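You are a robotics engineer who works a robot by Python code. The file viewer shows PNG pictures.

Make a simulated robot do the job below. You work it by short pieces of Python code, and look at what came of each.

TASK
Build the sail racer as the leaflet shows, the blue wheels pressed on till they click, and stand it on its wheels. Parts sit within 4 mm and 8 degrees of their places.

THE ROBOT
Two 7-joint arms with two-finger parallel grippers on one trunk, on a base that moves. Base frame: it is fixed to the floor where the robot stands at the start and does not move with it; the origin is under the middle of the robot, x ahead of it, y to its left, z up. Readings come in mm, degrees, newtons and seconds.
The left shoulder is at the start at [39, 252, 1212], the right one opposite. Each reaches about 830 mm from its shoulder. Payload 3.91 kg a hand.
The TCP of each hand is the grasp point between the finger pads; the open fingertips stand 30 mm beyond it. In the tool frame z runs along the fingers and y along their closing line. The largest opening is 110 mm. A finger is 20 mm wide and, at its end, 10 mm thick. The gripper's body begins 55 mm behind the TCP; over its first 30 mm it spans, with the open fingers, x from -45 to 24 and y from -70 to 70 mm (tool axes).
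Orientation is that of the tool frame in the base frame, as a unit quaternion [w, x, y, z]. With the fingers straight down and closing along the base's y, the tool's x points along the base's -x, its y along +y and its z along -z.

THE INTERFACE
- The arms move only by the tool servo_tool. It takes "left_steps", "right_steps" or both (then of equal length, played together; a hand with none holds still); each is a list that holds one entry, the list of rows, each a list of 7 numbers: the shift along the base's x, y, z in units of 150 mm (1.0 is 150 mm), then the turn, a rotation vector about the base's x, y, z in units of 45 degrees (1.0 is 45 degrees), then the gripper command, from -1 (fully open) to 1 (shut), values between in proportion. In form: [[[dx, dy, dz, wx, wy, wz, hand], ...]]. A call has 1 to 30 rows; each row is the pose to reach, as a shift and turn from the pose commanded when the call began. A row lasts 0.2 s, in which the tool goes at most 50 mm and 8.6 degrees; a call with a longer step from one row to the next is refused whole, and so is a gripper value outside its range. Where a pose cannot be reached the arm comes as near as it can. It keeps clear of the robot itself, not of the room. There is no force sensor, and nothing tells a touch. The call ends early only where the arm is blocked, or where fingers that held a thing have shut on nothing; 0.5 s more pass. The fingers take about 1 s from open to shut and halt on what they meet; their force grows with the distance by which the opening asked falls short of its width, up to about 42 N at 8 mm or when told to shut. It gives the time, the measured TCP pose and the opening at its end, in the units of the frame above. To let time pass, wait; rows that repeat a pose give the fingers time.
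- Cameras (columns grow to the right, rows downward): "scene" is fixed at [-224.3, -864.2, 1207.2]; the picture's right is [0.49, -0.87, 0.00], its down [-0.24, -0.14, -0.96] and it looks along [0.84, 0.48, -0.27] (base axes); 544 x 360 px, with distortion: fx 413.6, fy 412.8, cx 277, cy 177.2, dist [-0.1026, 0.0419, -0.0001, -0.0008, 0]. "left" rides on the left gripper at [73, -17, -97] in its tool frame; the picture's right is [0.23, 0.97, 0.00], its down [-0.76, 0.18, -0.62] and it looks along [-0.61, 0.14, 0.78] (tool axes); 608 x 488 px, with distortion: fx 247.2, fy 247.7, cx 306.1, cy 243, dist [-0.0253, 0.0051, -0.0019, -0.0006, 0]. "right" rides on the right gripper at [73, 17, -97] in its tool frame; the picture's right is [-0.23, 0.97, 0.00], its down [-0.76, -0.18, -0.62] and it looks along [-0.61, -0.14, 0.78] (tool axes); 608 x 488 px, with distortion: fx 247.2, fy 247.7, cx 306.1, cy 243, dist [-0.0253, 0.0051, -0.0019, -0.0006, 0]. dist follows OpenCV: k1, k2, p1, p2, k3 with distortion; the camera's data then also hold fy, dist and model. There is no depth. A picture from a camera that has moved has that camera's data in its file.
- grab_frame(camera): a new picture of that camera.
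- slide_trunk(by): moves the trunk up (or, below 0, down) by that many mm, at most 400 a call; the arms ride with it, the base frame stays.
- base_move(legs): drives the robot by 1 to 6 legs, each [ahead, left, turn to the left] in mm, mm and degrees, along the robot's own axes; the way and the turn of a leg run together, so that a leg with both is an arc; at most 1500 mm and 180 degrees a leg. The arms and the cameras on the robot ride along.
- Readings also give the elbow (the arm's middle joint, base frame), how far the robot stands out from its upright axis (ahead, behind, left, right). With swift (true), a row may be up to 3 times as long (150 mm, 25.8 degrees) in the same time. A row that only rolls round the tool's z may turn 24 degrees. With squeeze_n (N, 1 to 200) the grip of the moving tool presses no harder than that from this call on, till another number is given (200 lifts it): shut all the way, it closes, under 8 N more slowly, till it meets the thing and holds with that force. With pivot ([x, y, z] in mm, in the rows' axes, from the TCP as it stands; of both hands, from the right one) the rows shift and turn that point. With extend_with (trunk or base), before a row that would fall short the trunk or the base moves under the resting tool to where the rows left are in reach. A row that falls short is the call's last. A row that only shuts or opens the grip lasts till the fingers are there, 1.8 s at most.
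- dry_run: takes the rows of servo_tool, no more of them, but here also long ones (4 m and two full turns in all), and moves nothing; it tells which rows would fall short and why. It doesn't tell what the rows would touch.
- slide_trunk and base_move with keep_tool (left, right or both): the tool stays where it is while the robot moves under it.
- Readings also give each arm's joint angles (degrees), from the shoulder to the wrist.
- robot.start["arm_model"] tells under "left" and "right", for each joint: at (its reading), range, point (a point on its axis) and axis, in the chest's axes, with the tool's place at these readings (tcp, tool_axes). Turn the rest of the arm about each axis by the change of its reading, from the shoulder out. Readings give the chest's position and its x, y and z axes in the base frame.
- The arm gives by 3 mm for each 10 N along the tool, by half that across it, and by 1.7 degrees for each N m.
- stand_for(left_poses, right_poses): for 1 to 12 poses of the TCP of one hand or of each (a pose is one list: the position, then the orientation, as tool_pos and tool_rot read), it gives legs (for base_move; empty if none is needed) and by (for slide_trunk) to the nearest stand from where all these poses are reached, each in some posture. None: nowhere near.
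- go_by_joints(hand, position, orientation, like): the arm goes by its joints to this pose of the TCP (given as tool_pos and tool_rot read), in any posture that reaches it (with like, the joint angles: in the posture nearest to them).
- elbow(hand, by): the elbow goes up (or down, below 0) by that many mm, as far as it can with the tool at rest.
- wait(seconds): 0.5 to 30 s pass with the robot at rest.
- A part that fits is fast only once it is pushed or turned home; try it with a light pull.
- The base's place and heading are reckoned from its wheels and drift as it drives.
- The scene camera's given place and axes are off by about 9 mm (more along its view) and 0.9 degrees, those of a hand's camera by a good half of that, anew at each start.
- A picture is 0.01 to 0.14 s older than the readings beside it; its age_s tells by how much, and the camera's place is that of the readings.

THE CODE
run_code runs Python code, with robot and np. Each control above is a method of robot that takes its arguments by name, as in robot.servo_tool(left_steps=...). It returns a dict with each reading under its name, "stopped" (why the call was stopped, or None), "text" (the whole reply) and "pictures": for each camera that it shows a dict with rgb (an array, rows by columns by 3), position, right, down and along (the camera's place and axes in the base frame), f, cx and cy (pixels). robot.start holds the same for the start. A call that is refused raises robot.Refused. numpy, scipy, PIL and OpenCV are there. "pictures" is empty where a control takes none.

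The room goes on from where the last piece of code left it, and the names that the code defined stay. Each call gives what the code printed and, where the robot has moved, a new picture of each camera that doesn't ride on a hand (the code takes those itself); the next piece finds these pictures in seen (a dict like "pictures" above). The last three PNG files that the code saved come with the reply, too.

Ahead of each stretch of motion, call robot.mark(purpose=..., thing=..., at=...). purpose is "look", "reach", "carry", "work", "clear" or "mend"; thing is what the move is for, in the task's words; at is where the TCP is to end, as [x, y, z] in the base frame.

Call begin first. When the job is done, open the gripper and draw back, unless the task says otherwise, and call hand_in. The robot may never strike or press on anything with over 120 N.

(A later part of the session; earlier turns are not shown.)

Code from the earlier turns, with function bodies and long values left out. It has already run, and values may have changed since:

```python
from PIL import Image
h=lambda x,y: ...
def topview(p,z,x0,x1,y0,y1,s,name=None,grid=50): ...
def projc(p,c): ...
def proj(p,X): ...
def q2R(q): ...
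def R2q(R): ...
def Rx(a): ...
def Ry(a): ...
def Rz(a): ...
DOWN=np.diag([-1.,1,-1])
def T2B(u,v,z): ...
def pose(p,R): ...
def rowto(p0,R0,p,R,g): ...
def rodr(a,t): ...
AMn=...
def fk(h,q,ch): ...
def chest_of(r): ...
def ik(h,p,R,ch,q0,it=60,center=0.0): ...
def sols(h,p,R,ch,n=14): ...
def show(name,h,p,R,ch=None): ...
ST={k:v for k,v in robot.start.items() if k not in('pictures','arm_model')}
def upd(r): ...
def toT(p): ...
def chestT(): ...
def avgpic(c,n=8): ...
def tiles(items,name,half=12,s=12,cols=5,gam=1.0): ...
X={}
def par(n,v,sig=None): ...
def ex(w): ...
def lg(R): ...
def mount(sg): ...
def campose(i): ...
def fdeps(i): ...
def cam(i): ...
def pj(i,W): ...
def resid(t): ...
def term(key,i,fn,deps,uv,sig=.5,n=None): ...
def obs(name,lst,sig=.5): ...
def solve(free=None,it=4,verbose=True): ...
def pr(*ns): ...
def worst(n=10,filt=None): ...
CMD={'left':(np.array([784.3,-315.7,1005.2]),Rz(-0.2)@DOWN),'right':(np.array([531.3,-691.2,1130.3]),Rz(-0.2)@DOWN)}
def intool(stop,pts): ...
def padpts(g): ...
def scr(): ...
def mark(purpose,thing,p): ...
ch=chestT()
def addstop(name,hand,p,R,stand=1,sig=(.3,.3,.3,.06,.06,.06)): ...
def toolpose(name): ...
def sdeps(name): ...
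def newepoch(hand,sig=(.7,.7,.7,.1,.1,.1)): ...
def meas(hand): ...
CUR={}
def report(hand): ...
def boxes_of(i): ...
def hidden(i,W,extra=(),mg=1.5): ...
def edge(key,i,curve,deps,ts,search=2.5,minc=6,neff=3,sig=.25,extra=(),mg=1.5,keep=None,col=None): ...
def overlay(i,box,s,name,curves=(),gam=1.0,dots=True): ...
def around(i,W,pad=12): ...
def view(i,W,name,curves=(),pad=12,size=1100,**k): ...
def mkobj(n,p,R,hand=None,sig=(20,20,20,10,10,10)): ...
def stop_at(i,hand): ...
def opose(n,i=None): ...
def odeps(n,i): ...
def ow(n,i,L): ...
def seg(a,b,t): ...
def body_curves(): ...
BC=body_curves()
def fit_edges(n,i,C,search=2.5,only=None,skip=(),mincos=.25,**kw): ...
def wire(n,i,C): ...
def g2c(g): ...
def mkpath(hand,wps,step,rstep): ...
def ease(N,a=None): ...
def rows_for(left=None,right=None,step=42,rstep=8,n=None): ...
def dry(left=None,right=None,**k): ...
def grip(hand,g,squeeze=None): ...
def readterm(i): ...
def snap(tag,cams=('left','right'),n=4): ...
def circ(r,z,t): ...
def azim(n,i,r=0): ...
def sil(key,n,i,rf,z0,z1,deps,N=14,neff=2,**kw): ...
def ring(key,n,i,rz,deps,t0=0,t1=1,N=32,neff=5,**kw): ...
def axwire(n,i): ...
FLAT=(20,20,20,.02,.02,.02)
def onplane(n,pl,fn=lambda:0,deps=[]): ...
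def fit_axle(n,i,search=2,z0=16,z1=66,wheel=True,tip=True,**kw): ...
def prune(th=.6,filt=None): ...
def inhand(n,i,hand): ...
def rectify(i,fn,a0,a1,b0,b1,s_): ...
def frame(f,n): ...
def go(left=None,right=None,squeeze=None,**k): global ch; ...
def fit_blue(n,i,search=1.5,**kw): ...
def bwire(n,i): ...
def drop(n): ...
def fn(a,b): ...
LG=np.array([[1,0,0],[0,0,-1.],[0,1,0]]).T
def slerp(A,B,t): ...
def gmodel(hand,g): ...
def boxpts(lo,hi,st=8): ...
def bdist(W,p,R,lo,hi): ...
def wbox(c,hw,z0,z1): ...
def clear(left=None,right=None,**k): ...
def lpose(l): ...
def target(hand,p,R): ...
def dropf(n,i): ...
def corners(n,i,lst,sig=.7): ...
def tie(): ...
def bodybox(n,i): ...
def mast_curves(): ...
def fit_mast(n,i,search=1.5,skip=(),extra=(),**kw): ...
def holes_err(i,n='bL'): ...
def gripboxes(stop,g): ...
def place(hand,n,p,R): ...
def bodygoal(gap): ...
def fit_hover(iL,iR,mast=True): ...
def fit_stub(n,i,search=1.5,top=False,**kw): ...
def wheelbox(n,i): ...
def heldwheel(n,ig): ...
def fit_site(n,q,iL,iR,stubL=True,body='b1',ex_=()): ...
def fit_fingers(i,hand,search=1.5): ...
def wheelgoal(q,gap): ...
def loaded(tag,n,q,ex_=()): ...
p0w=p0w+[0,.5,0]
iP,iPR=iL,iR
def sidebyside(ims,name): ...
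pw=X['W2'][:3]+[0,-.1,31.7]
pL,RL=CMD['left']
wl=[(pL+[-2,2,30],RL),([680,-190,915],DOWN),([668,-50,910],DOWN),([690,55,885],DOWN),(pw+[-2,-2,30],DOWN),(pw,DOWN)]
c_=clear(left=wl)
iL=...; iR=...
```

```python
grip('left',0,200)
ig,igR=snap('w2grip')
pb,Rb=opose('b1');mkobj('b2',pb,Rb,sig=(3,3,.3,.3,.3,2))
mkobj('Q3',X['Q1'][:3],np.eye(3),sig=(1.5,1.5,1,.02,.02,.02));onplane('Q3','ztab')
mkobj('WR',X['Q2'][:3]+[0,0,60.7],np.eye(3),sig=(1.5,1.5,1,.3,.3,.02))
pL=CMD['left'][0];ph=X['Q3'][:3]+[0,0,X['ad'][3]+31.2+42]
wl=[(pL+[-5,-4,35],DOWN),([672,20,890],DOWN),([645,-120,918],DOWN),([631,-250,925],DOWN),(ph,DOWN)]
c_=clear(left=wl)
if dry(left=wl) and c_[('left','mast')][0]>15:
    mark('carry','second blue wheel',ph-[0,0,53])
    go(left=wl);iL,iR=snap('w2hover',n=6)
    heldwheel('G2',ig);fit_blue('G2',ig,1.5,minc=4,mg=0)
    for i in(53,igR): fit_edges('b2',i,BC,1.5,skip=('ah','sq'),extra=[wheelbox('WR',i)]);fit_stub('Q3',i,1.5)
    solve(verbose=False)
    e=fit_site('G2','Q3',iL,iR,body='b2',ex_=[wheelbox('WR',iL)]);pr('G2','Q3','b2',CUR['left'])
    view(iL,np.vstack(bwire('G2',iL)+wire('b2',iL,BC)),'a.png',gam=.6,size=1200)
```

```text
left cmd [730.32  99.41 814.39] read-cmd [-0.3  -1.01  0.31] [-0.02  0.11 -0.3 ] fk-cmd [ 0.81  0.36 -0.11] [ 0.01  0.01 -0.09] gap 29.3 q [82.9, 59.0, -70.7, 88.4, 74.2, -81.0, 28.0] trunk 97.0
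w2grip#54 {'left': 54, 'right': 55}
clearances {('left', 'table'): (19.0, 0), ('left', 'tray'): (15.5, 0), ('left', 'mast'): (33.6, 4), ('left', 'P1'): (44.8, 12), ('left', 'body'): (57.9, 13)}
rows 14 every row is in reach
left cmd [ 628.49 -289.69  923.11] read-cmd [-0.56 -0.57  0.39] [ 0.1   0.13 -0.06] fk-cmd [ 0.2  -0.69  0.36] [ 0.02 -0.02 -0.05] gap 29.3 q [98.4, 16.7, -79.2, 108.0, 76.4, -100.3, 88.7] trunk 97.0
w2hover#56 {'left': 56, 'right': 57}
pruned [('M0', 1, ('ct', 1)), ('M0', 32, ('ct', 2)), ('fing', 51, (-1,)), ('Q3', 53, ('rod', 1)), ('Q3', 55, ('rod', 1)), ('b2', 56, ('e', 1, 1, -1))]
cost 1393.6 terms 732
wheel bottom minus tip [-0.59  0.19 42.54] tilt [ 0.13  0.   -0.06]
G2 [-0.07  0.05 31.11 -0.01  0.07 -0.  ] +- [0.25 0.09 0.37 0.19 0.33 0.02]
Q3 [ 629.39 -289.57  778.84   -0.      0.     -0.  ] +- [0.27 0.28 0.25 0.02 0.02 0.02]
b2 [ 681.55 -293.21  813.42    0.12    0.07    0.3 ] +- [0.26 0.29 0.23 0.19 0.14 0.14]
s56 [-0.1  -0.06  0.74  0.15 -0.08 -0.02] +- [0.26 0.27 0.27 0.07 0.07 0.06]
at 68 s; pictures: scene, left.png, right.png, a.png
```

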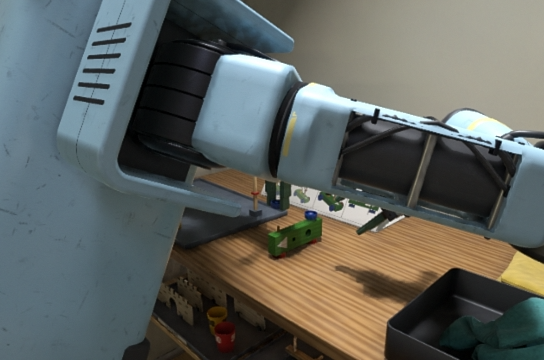

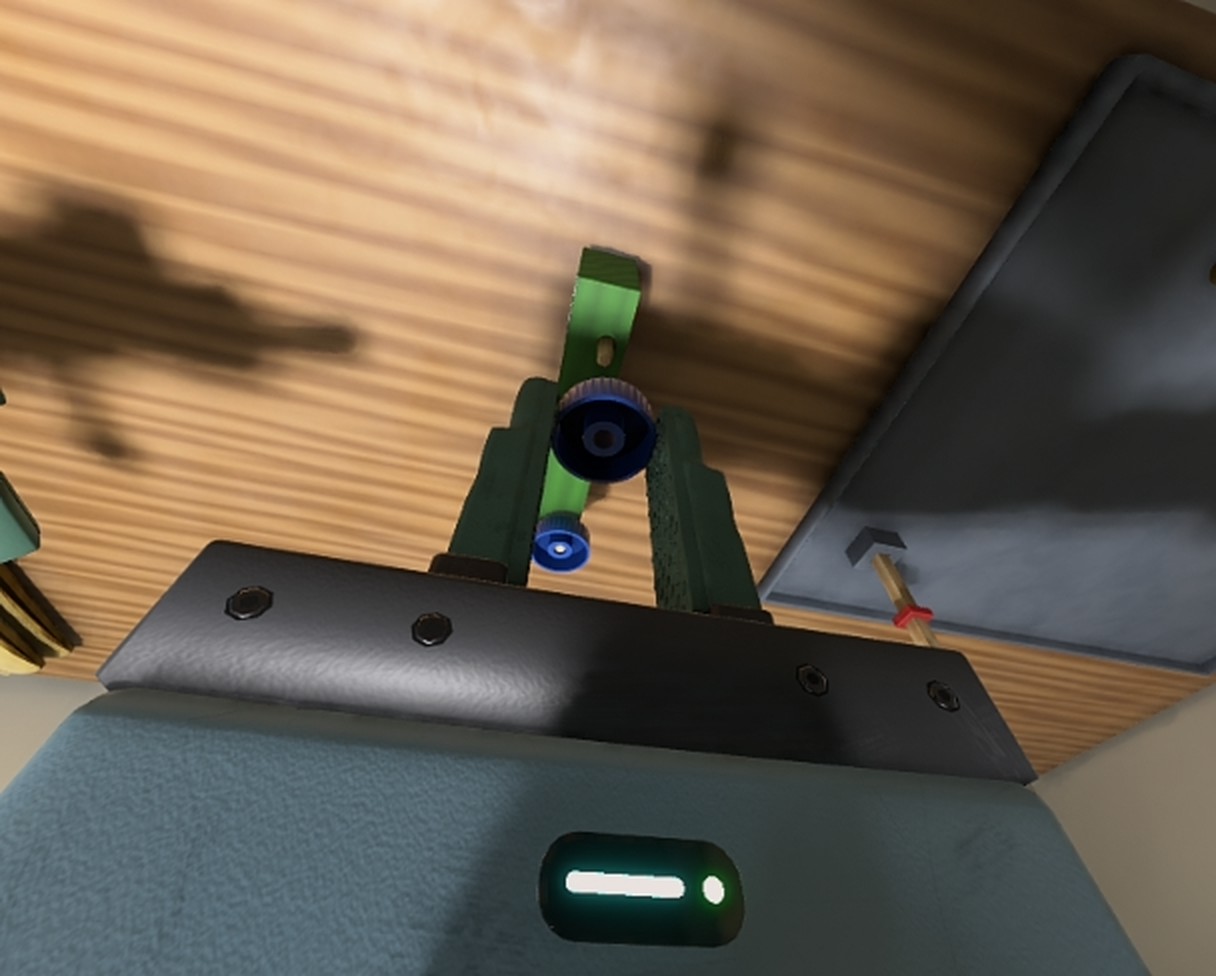

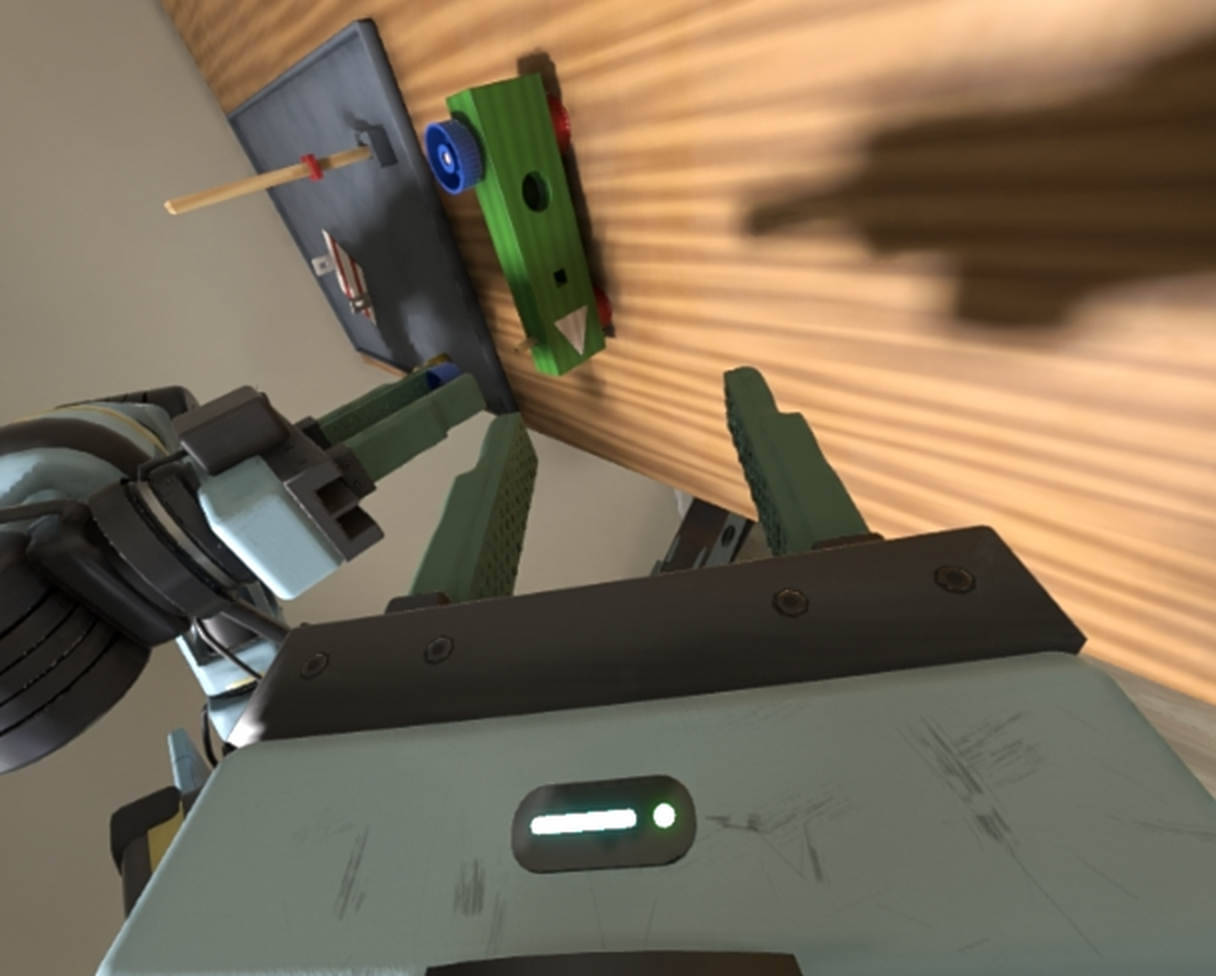

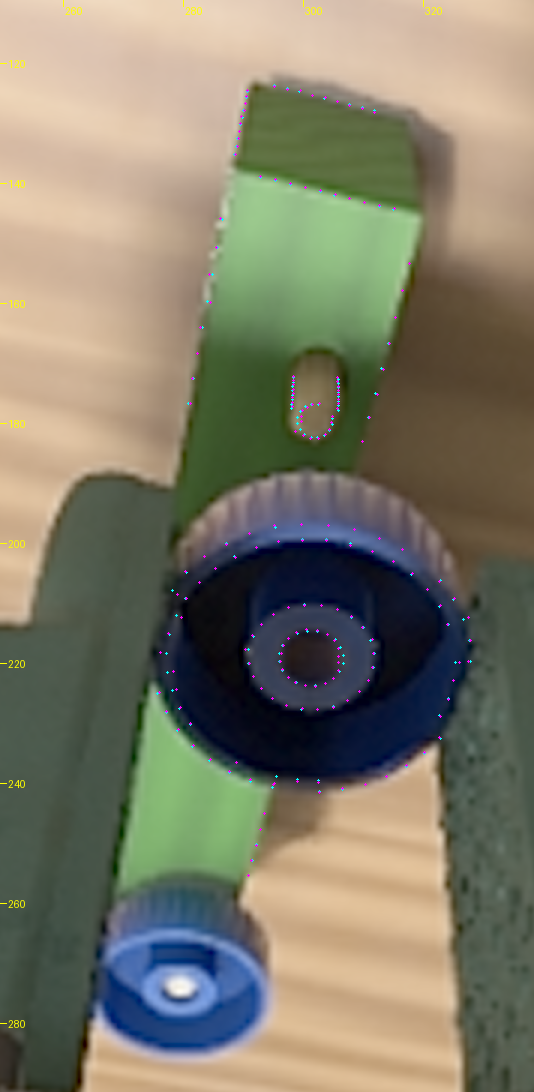

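```python
fit_blue('WR',iL,1.2,mg=0);fit_blue('WR',iR,1.2);fit_blue('WR',55,1.2);solve();pr('WR')
t_=place('left','G2',*wheelgoal('Q3',2));print(t_[0]-CMD['left'][0],lg(t_[1]@DOWN))
go(left=[t_],step=20)
iL,iR=snap('w2near',n=6)
e=fit_site('G2','Q3',iL,iR,stubL=False,body='b2',ex_=[wheelbox('WR',iL)]);pr('G2','Q3',CUR['left'])
assert np.abs(e[:2]).max()<1.2
pL,RL=CMD['left'];p0w=pL-e*[.7,.7,1]
mark('work','second blue wheel',p0w-[0,0,10.5])
go(left=[(p0w+[0,0,1],RL),(p0w-[0,0,6],RL)],n=5)
iL,iR,e=loaded('w2in','G2','Q3')
```

```text
cost 1559.9 terms 744
WR [ 732.8  -289.94  839.37   -0.08    0.13   -0.  ] +- [0.27 0.27 0.31 0.24 0.24 0.02]
[  0.63  -0.1  -40.56] [-0.14  0.02  0.06]
left cmd [ 629.12 -289.79  882.55] read-cmd [-1.09  0.19 -1.15] [ 0.12  0.09 -0.12] fk-cmd [-0.86 -0.73 -1.52] [ 0.14 -0.03 -0.2 ] gap 29.3 q [94.6, 17.0, -82.2, 106.6, 71.6, -96.9, 87.2] trunk 97.0
w2near#58 {'left': 58, 'right': 59}
pruned [('fing', 47, (-1,)), ('WR', 56, ('ro',)), ('WR', 56, ('hi',)), ('WR', 57, ('ri',)), ('WR', 57, ('hi',)), ('WR', 55, ('ri',)), ('WR', 55, ('hi',)), ('b2', 58, ('e', 0, -1, 1))]
cost 1507.1 terms 763
wheel bottom minus tip [-0.77  0.41  0.9 ] tilt [ 0.02  0.09 -0.12]
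G2 [-0.06  0.06 31.16 -0.01  0.1  -0.  ] +- [0.24 0.08 0.36 0.18 0.31 0.02]
Q3 [ 629.55 -289.56  778.79   -0.      0.     -0.  ] +- [0.24 0.24 0.24 0.02 0.02 0.02]
s58 [-0.67  0.31 -0.3   0.18 -0.04 -0.13] +- [0.22 0.22 0.32 0.07 0.07 0.06]
left cmd [ 629.66 -290.08  875.65] read-cmd [-0.09 -0.39 -0.05] [ 0.12  0.09 -0.12] fk-cmd [-0.61 -1.02 -0.61] [ 0.15 -0.07 -0.28] gap 29.3 q [94.1, 16.9, -82.6, 106.1, 70.9, -96.4, 86.8] trunk 97.0
w2in#60 {'left': 60, 'right': 61}
arm gives [-0.29  0.1  -0.22  0.19 -0.08 -0.17] slip [ 0.03  0.01 -0.05 -0.02  0.06 -0.  ] wheel bottom minus tip [ 0.14 -0.07 -5.87]
at 71 s; pictures: scene, left.png, right.png, a.png
```

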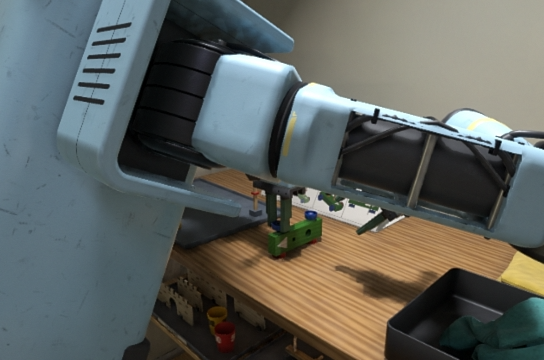

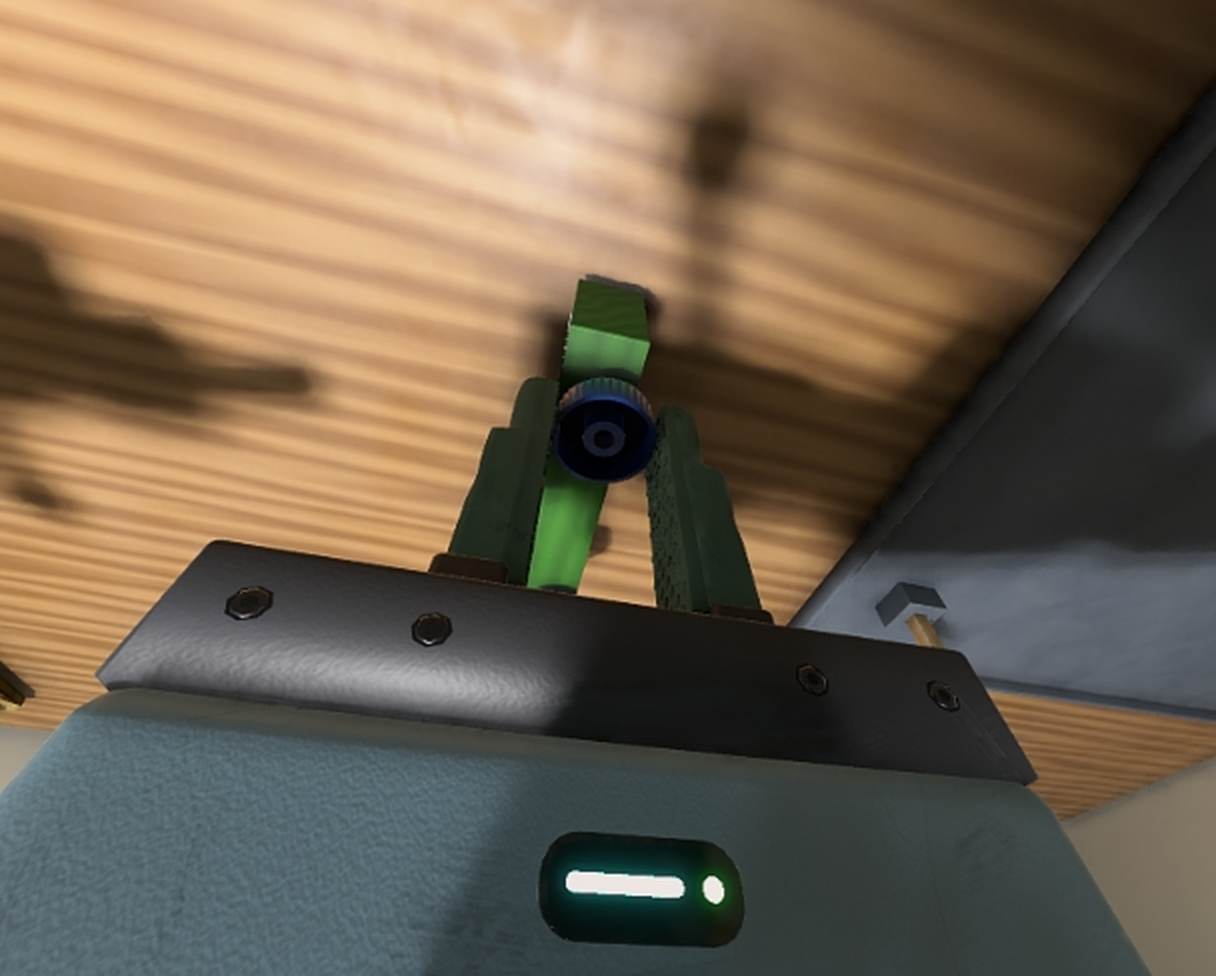

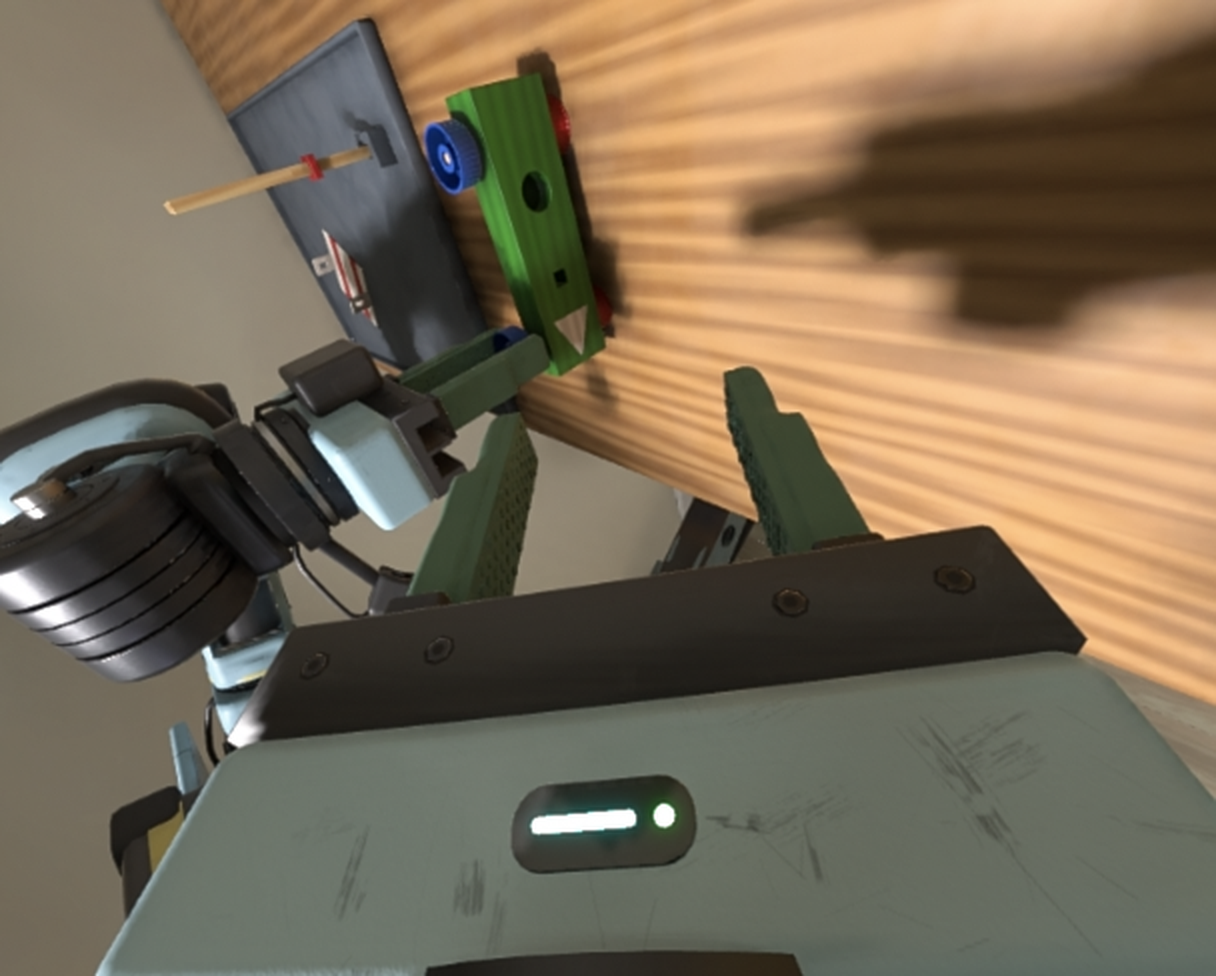

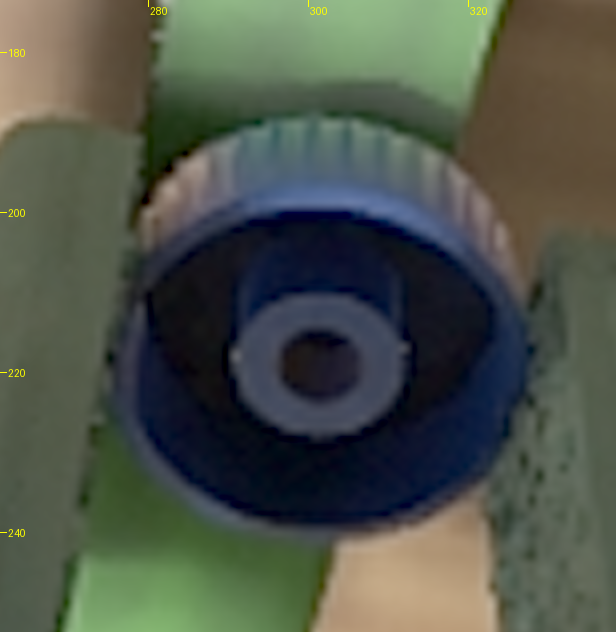

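```python
go(left=[(p0w-[0,0,18.5],RL)],n=6)
iP,iPR,e=loaded('w2press','G2','Q3')
if e[2]<-9.7:
    go(left=[(p0w-[0,0,6.3],RL)],n=4)
    iL,iR,e=loaded('w2pull','G2','Q3')
    sidebyside([overlay(i,(265,130,335,250),7,None,dots=False,gam=.55) for i in(48,iP,iL)],'a.png')
    sidebyside([overlay(i,(200,25,320,200),6,None,dots=False,gam=.7) for i in(iPR,iR)],'right.png')
```

```text
left cmd [ 629.66 -290.08  863.15] read-cmd [ 0.2  -0.3   6.45] [ 0.14 -0.02 -0.25] fk-cmd [-0.77 -0.99  7.31] [ 0.09 -0.24 -0.29] gap 29.3 q [93.6, 16.8, -82.8, 105.6, 70.2, -96.0, 86.4] trunk 97.0
w2press#62 {'left': 62, 'right': 63}
arm gives [ 0.18  0.36  6.72  0.16 -0.22 -0.17] slip [ 0.08  0.01 -0.16 -0.01  0.03 -0.  ] wheel bottom minus tip [  0.64   0.18 -11.32]
left cmd [ 629.66 -290.08  875.35] read-cmd [0.91 1.41 0.15] [ 0.12  0.09 -0.12] fk-cmd [-0.87  0.   -0.9 ] [ 0.22  0.01 -0.19] gap 29.3 q [93.8, 16.9, -82.4, 106.0, 70.7, -96.6, 86.7] trunk 97.0
w2pull#64 {'left': 64, 'right': 65}
arm gives [-0.11  0.04  0.1   0.23 -0.02 -0.14] slip [-0.01  0.03 -0.03 -0.01  0.    0.  ] wheel bottom minus tip [ 0.34 -0.08 -5.87]
at 74 s; pictures: scene, left.png, a.png, right.png
```

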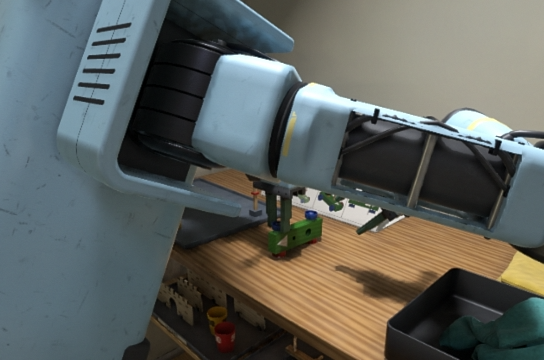

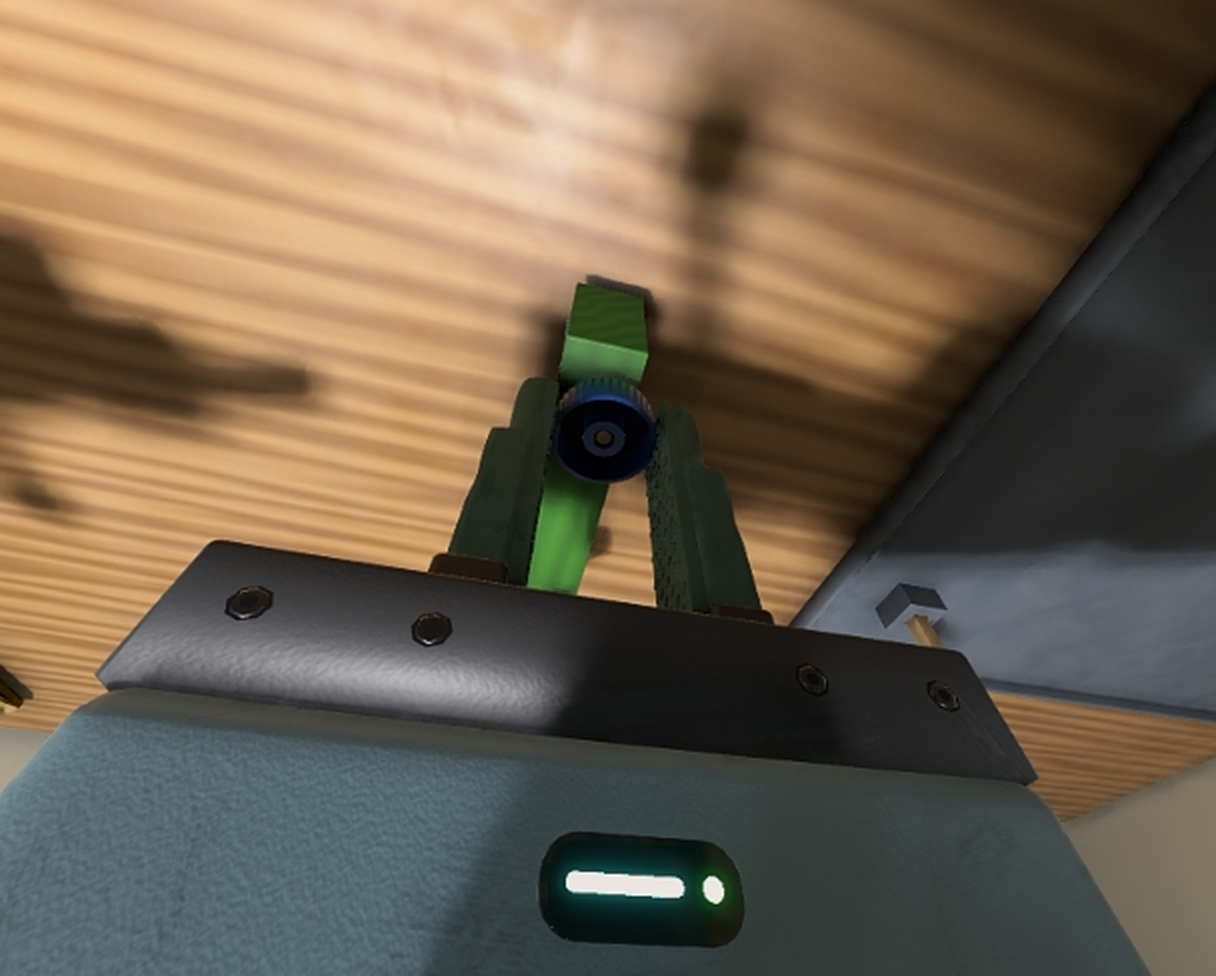

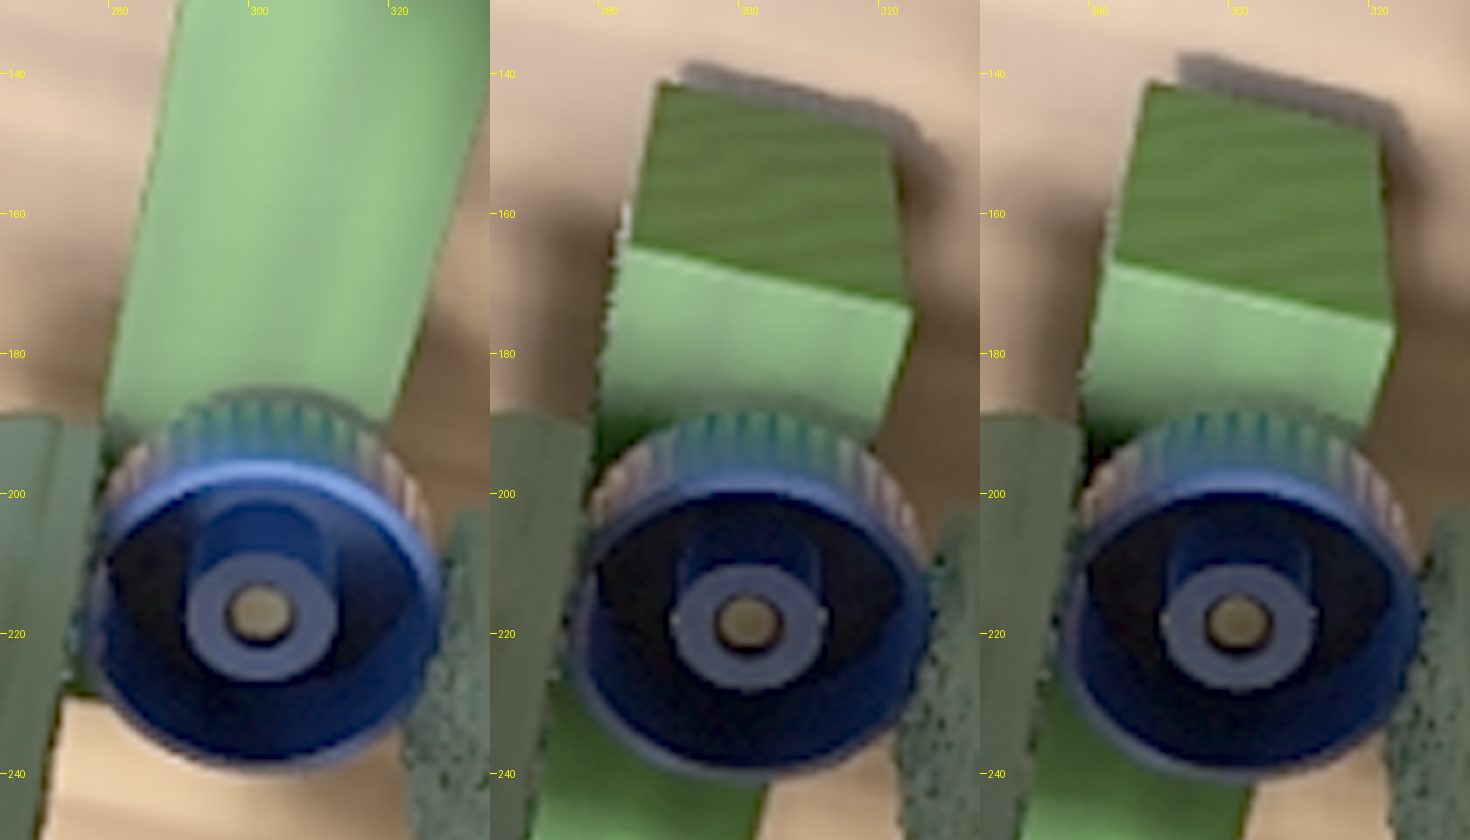

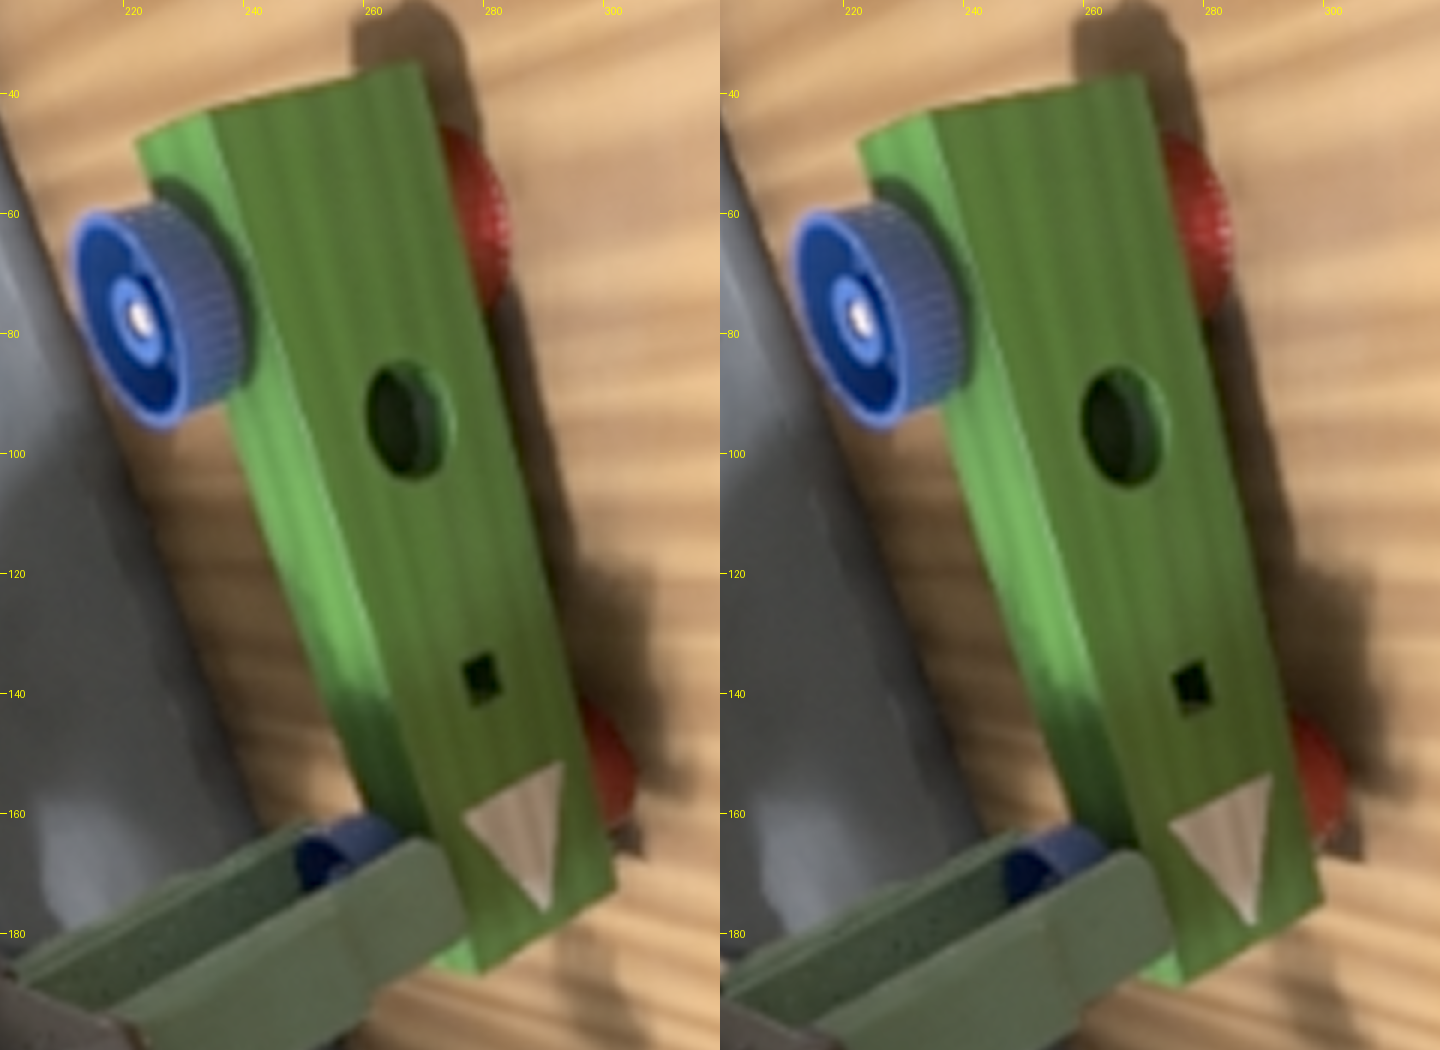

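```python
# sail frame: x forward (away from the tabs), z along the mast; origin in the middle of the face with the tabs
par('sd',[48,43,12,26.5,2.5,15,4.5,1.2],[2,2,1,2,1,1,.5,.3]) # half width, half height, tab half width, tab length, tab thickness, hole at, hole half, plate thickness
def sail_curves():
    C={};S=lambda:X['sd'];E=np.eye(3)
    for sg in(-1,1):
        C[('ps',sg)]=(lambda t,sg=sg:seg([0,sg*S()[0],-S()[1]],[0,sg*S()[0],S()[1]],t),['sd'],[-E[0]],np.linspace(.04,.96,24),2)
        for sy in(-1,1):
            C[('pe',sg,sy)]=(lambda t,sg=sg,sy=sy:seg([0,sy*17,sg*S()[1]],[0,sy*46,sg*S()[1]],t),['sd'],[-E[0]],np.linspace(0,1,10),1.5)
        for fc in(-1,1):
            z=lambda sg=sg,fc=fc:sg*(S()[1]-S()[4]/2)+fc*S()[4]/2
            C[('te',sg,fc)]=(lambda t,z=z:seg([-S()[3],-10,z()],[-S()[3],10,z()],t),['sd'],[-E[0],fc*E[2]],np.linspace(0,1,10),1.5)
            for sy in(-1,1):
                C[('ts',sg,fc,sy)]=(lambda t,z=z,sy=sy:seg([-4,sy*S()[2],z()],[-24,sy*S()[2],z()],t),['sd'],[sy*E[1],fc*E[2]],np.linspace(0,1,10),1.5)
            for k in range(4):
                Rk=Rz(90*k)
                C[('h',sg,fc,k)]=(lambda t,z=z,Rk=Rk:seg([S()[6],-S()[6],0],[S()[6],S()[6],0],t)@Rk.T+[-S()[5],0,z()],['sd'],[fc*E[2]],np.linspace(.25,.75,5),1)
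    return C
SC=sail_curves()
def fit_sail(n,i,search=1.5,skip=(),**kw):
    p,R=opose(n,i);c=(campose(i)[0]-p)@R;sk=list(skip)
    for k,(cv,dp,ns,ts,ne) in SC.items():
        if len(ns)==2:
            v=c-cv(ts).mean(0)
            if all(v@a>0 for a in ns): sk.append(k)
    fit_edges(n,i,SC,search,skip=tuple(sk),mincos=.15,**kw)
obs('sA',[(38,h(1174,81))],.7);obs('sB',[(38,h(1212,360))],.7);obs('sC',[(38,h(778,364)),(52,h(819,92))],.7);obs('sD',[(38,h(894,522)),(52,h(961,372))],.7);solve(['sA','sB','sC','sD'])
cs=(X['sA']+X['sB']+X['sC']+X['sD'])/4;zs=(X['sA']+X['sC']-X['sB']-X['sD'])/2;print(cs,np.linalg.norm(zs),np.linalg.norm(X['sA']-X['sC']));zs[2]=0;zs/=np.linalg.norm(zs);xs=np.array([0,0,-1.])
mkobj('S0',cs,np.array([xs,np.cross(zs,xs),zs]).T,sig=(3,3,3,.1,.1,3))
for srch in(2.5,1.5,1.2):
    for i in(38,40,1): fit_sail('S0',i,srch)
    fit_sail('S0',52,srch,skip=('h','te','ts'))
    solve(['S0','sd'],verbose=False)
prune(filt=lambda k:k[0]=='S0');solve(['S0','sd']);pr('S0','sd','ztray')
view(38,np.vstack(wire('S0',38,SC)),'a.png',gam=.8,size=1300)
par('dd',[9,30,8,39],[1,4,1,4])
mkobj('D0',np.r_[X['head'][:2],782.6],np.eye(3),sig=FLAT)
t=np.linspace(0,1,30)
sidebyside([view(i,ow('D0',i,[[0,0,0],[0,0,48]]),None,[ow('D0',i,circ(9,z,t)) for z in(0,30)],pad=20,size=520,dots=False,gam=.7) for i in(8,1,0)],'b.png');pr('head')
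```

```text
cost 8.3 terms 17
[627.88 188.59 784.32] 84.483412747265 96.2933250518689
pruned [('S0', 38, ('h', -1, 1, 0)), ('S0', 40, ('h', -1, 1, 0)), ('S0', 40, ('h', 1, 1, 3)), ('S0', 1, ('h', -1, 1, 0))]
cost 84.0 terms 59
S0 [627.73 188.16 784.68   0.09   0.05  -0.14] +- [0.03 0.09 0.11 0.07 0.06 0.04]
sd [47.99 41.98 12.14 26.25  1.4  13.92  4.49  1.2 ] +- [0.05 0.06 0.04 0.1  0.1  0.11 0.04 0.3 ]
ztray [782.72] +- [0.29]
head [545.37  -9.32 820.75] +- [0.56 0.54 0.93]
at 74 s; pictures: a.png, b.png
```

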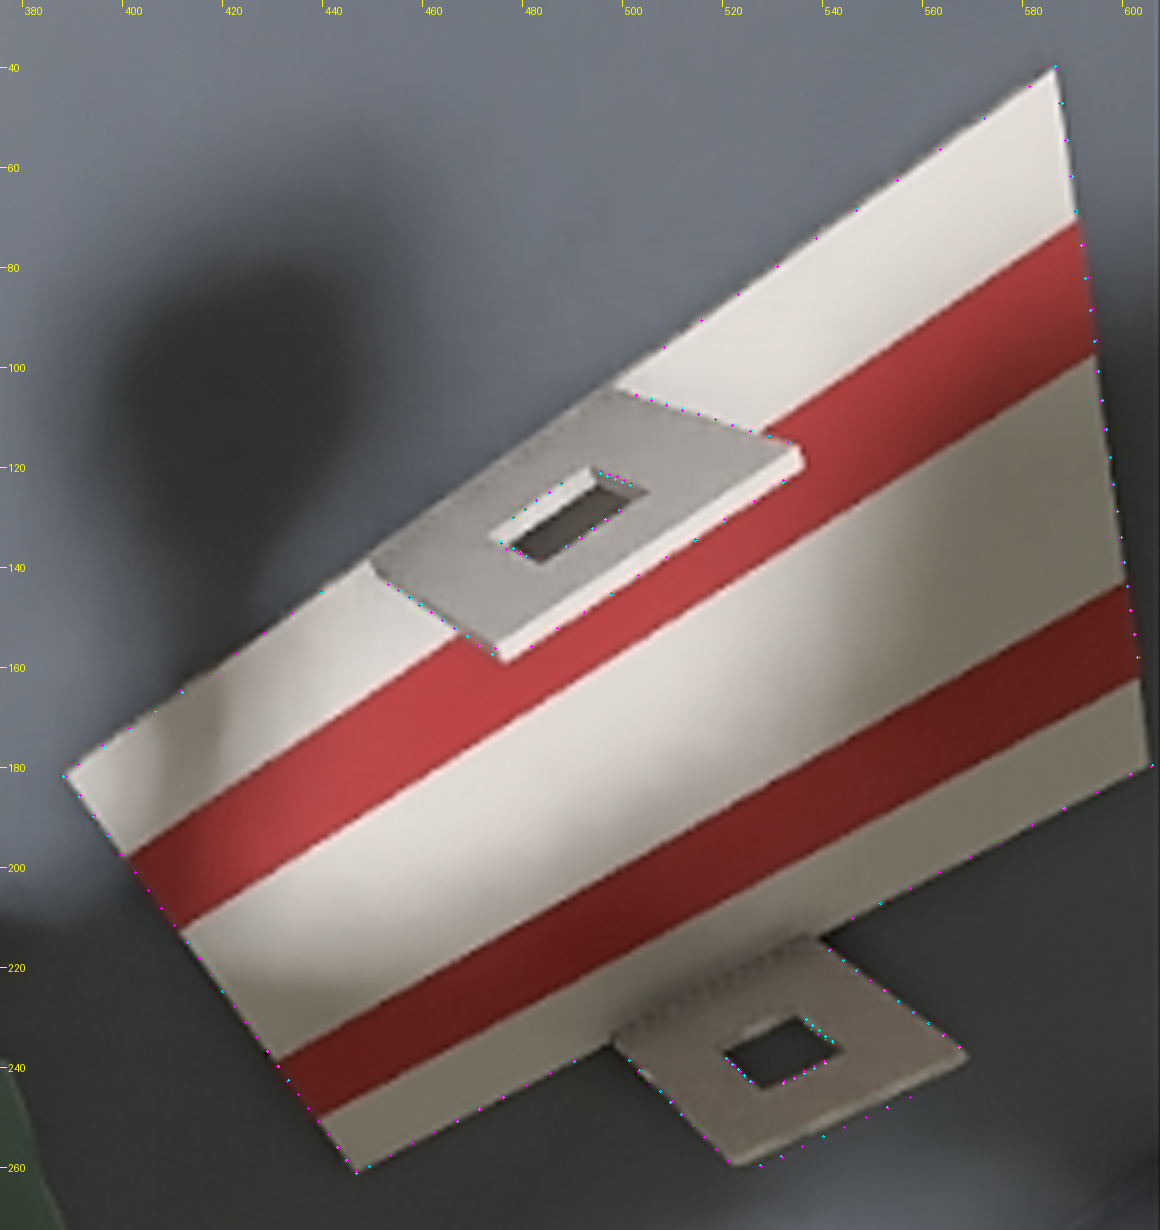

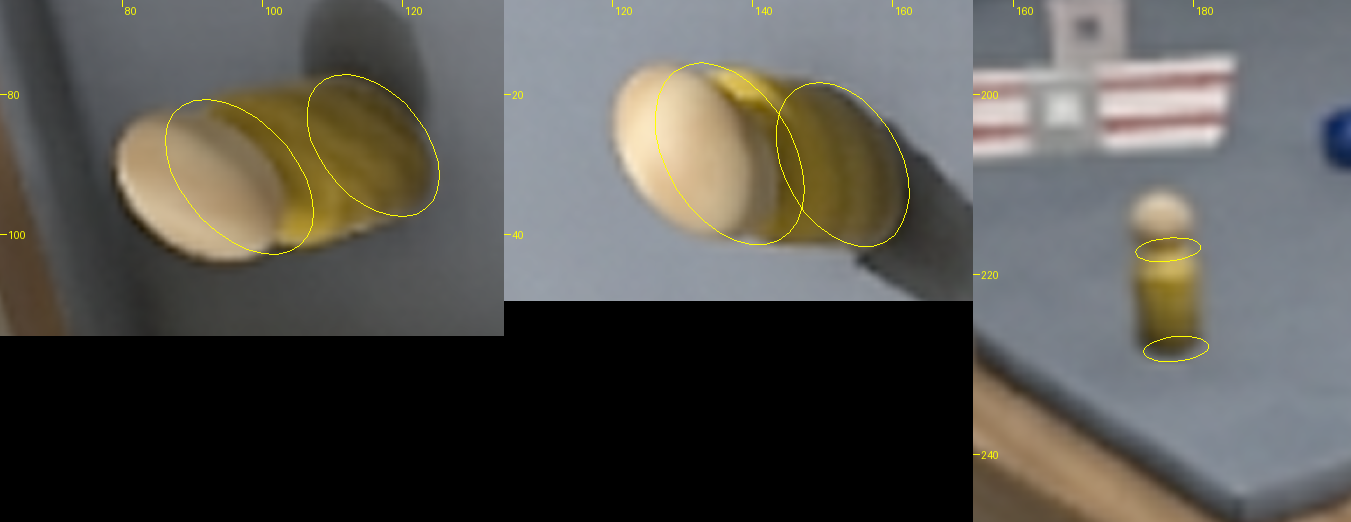

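```python
def sailgrasp(beta,hc=6.5):
    b=np.radians(beta);z=np.array([np.cos(b),0,-np.sin(b)]);x=np.array([np.sin(b),0,np.cos(b)]);R=np.array([x,np.cross(z,x),z]).T
    m=np.array([-15.,0,41.2]);tip=m+z*((15-hc)/z[0]);return tip-30*z,R
def track(hand,poses,q0):
    q=np.array(q0,float);pp,RR,_,_=fk(hand,q,ch);m=AMn[hand]
    for nm,p,R in poses:
        for t in np.linspace(0,1,8)[1:]: q,e,el=ik(hand,pp+(np.array(p)-pp)*t,slerp(RR,R,t),ch,q)
        pp,RR=np.array(p,float),R;print(nm,pp,q.round(0),'err',round(e,1),'margin',round(np.minimum(q-m['rng'][:,0],m['rng'][:,1]-q).min()),'elbow',el.round(0))
ps,Rs=opose('S0');gp,gR=sailgrasp(30)
for psi in(250,270):
    Vc=np.array([670,-300,797.8]);RV=Rz(psi);mt=Vc+RV@[20,0,0];mt[2]=958
    so=mt+RV@[14,0,42+15]
    track('left',[('driver',[545,-9,830],DOWN),('driver in',Vc+RV@[-26,0,70],Rz(psi-270)@DOWN),('mast',[748,-76,995],DOWN),('mast',[748,-76,920],DOWN),('mast in',mt+[0,0,10],Rz(psi-270)@DOWN),
      ('sail pre',ps+Rs@gp+[0,0,80],Rs@gR),('sail',ps+Rs@gp,Rs@gR),('sail up',[650,-50,980],slerp(Rs@gR,RV@gR,.5)),('sail over',so+RV@gp,RV@gR),('sail on',so+RV@gp-[0,0,115],RV@gR)],ST['left_joint angles'])
go(left=[(p0w-[0,0,11.2],RL)],n=2)
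mark('clear','second blue wheel',p0w+[0,0,8])
grip('left',50)
pb,Rb=opose('b2');pgl=pb+Rb@[-14,-26,0];Rgl=Rz(lg(Rb@LG@DOWN)[2])@DOWN;print(pgl,lg(Rgl@DOWN))
pL=CMD['left'][0]
wl=[(pL+[28,0,1],Rgl),([pgl[0]-3,pgl[1]+1,862],Rgl),(pgl,Rgl,44)]
mark('reach','racer body',pgl)
go(left=wl,step=22);iL,iR=snap('regrip')
```

```text
driver [545.  -9. 830.] [ 83.  71. -84. 135.  65. -80.  65.] err 0.0 margin 9 elbow [ 395.  252. 1086.]
driver in [ 678.89 -275.57  867.8 ] [ 96.  18. -83.  97.  72. -93.  58.] err 0.0 margin 22 elbow [ 587.   19. 1051.]
mast [748. -76. 995.] [ 106.   42.  -72.   96.   84. -102.   53.] err 0.0 margin 13 elbow [ 543.  146. 1121.]
mast [748. -76. 920.] [ 99.  42. -75.  96.  79. -95.  52.] err 0.0 margin 20 elbow [ 536.  148. 1089.]
mast in [ 663.16 -318.79  968.  ] [ 105.   11.  -78.   97.   81. -101.   65.] err 0.0 margin 14 elbow [ 606.  -21. 1101.]
sail pre [598.57 145.94 897.12] [ 89.  86. -83. 134.  46. -87. 109.] err 0.0 margin 10 elbow [ 329.  276. 1134.]
sail [598.57 145.94 817.12] [ 81.  81. -89. 127.  36. -79. 115.] err 0.0 margin 17 elbow [ 349.  270. 1108.]
sail up [650. -50. 980.] [100.  61. -70. 116.  98. -90. 117.] err 0.0 margin 25 elbow [ 460.  224. 1116.]
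sail over [ 669.48 -301.43 1066.29] [ 95.  32. -62. 100. 120. -68. 131.] err 0.0 margin 41 elbow [ 562.   97. 1067.]
sail on [ 669.48 -301.43  951.29] [ 84.  32. -66.  97. 115. -63. 119.] err 0.0 margin 47 elbow [ 540.   97. 1012.]
driver [545.  -9. 830.] [ 83.  71. -84. 135.  65. -80.  65.] err 0.0 margin 9 elbow [ 395.  252. 1086.]
driver in [ 670.  -274.   867.8] [ 94.  18. -82.  99.  71. -95.  79.] err 0.0 margin 20 elbow [ 583.   22. 1043.]
mast [748. -76. 995.] [ 106.   42.  -71.   96.   84. -103.   53.] err 0.0 margin 12 elbow [ 544.  146. 1120.]
mast [748. -76. 920.] [ 99.  42. -75.  96.  78. -95.  52.] err 0.0 margin 20 elbow [ 536.  147. 1088.]
mast in [ 670. -320.  968.] [ 104.   10.  -76.   96.   80. -103.   83.] err 0.0 margin 12 elbow [ 605.  -25. 1097.]
sail pre [598.57 145.94 897.12] [ 89.  86. -83. 134.  46. -87. 109.] err 0.0 margin 10 elbow [ 329.  276. 1134.]
sail [598.57 145.94 817.12] [ 81.  81. -89. 127.  36. -79. 115.] err 0.0 margin 17 elbow [ 349.  270. 1108.]
sail up [650. -50. 980.] [ 99.  65. -69. 121.  95. -84. 127.] err 0.0 margin 23 elbow [ 443.  235. 1117.]
sail over [ 670.   -301.52 1066.29] [ 94.  38. -63. 114. 101. -52. 156.] err 0.0 margin 16 elbow [ 544.  129. 1067.]
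sail on [ 670.   -301.52  951.29] [ 82.  38. -68. 110.  97. -45. 145.] err 0.0 margin 27 elbow [ 518.  130. 1012.]
left cmd [ 629.66 -290.08  870.45] read-cmd [-1.01 -1.11 -0.25] [ 0.12  0.09 -0.25] fk-cmd [-0.29 -0.45  0.9 ] [ 0.09 -0.14 -0.22] gap 29.3 q [93.5, 16.9, -82.6, 105.8, 70.2, -96.2, 86.5] trunk 97.0
left cmd [ 629.66 -290.08  870.45] read-cmd [ 1.05 -0.34 -1.05] [ 0.12  0.09 -0.25] fk-cmd [-0.66 -0.52 -0.41] [ 0.09 -0.11 -0.24] gap 50.0 q [93.4, 16.9, -82.7, 105.8, 70.1, -96.1, 86.5] trunk 97.0
[ 695.77 -293.33  839.48] [ 0.    0.   -0.04]
left cmd [ 695.77 -293.33  839.48] read-cmd [ 0.41  0.43 -0.58] [ 0.19  0.26 -0.15] fk-cmd [ 0.92  0.26 -0.14] [ 0.08  0.22 -0.14] gap 43.1 q [93.4, 13.5, -83.5, 88.7, 69.2, -90.8, 73.9] trunk 97.0
regrip#66 {'left': 66, 'right': 67}
at 77 s; pictures: scene, left.png, right.png
```

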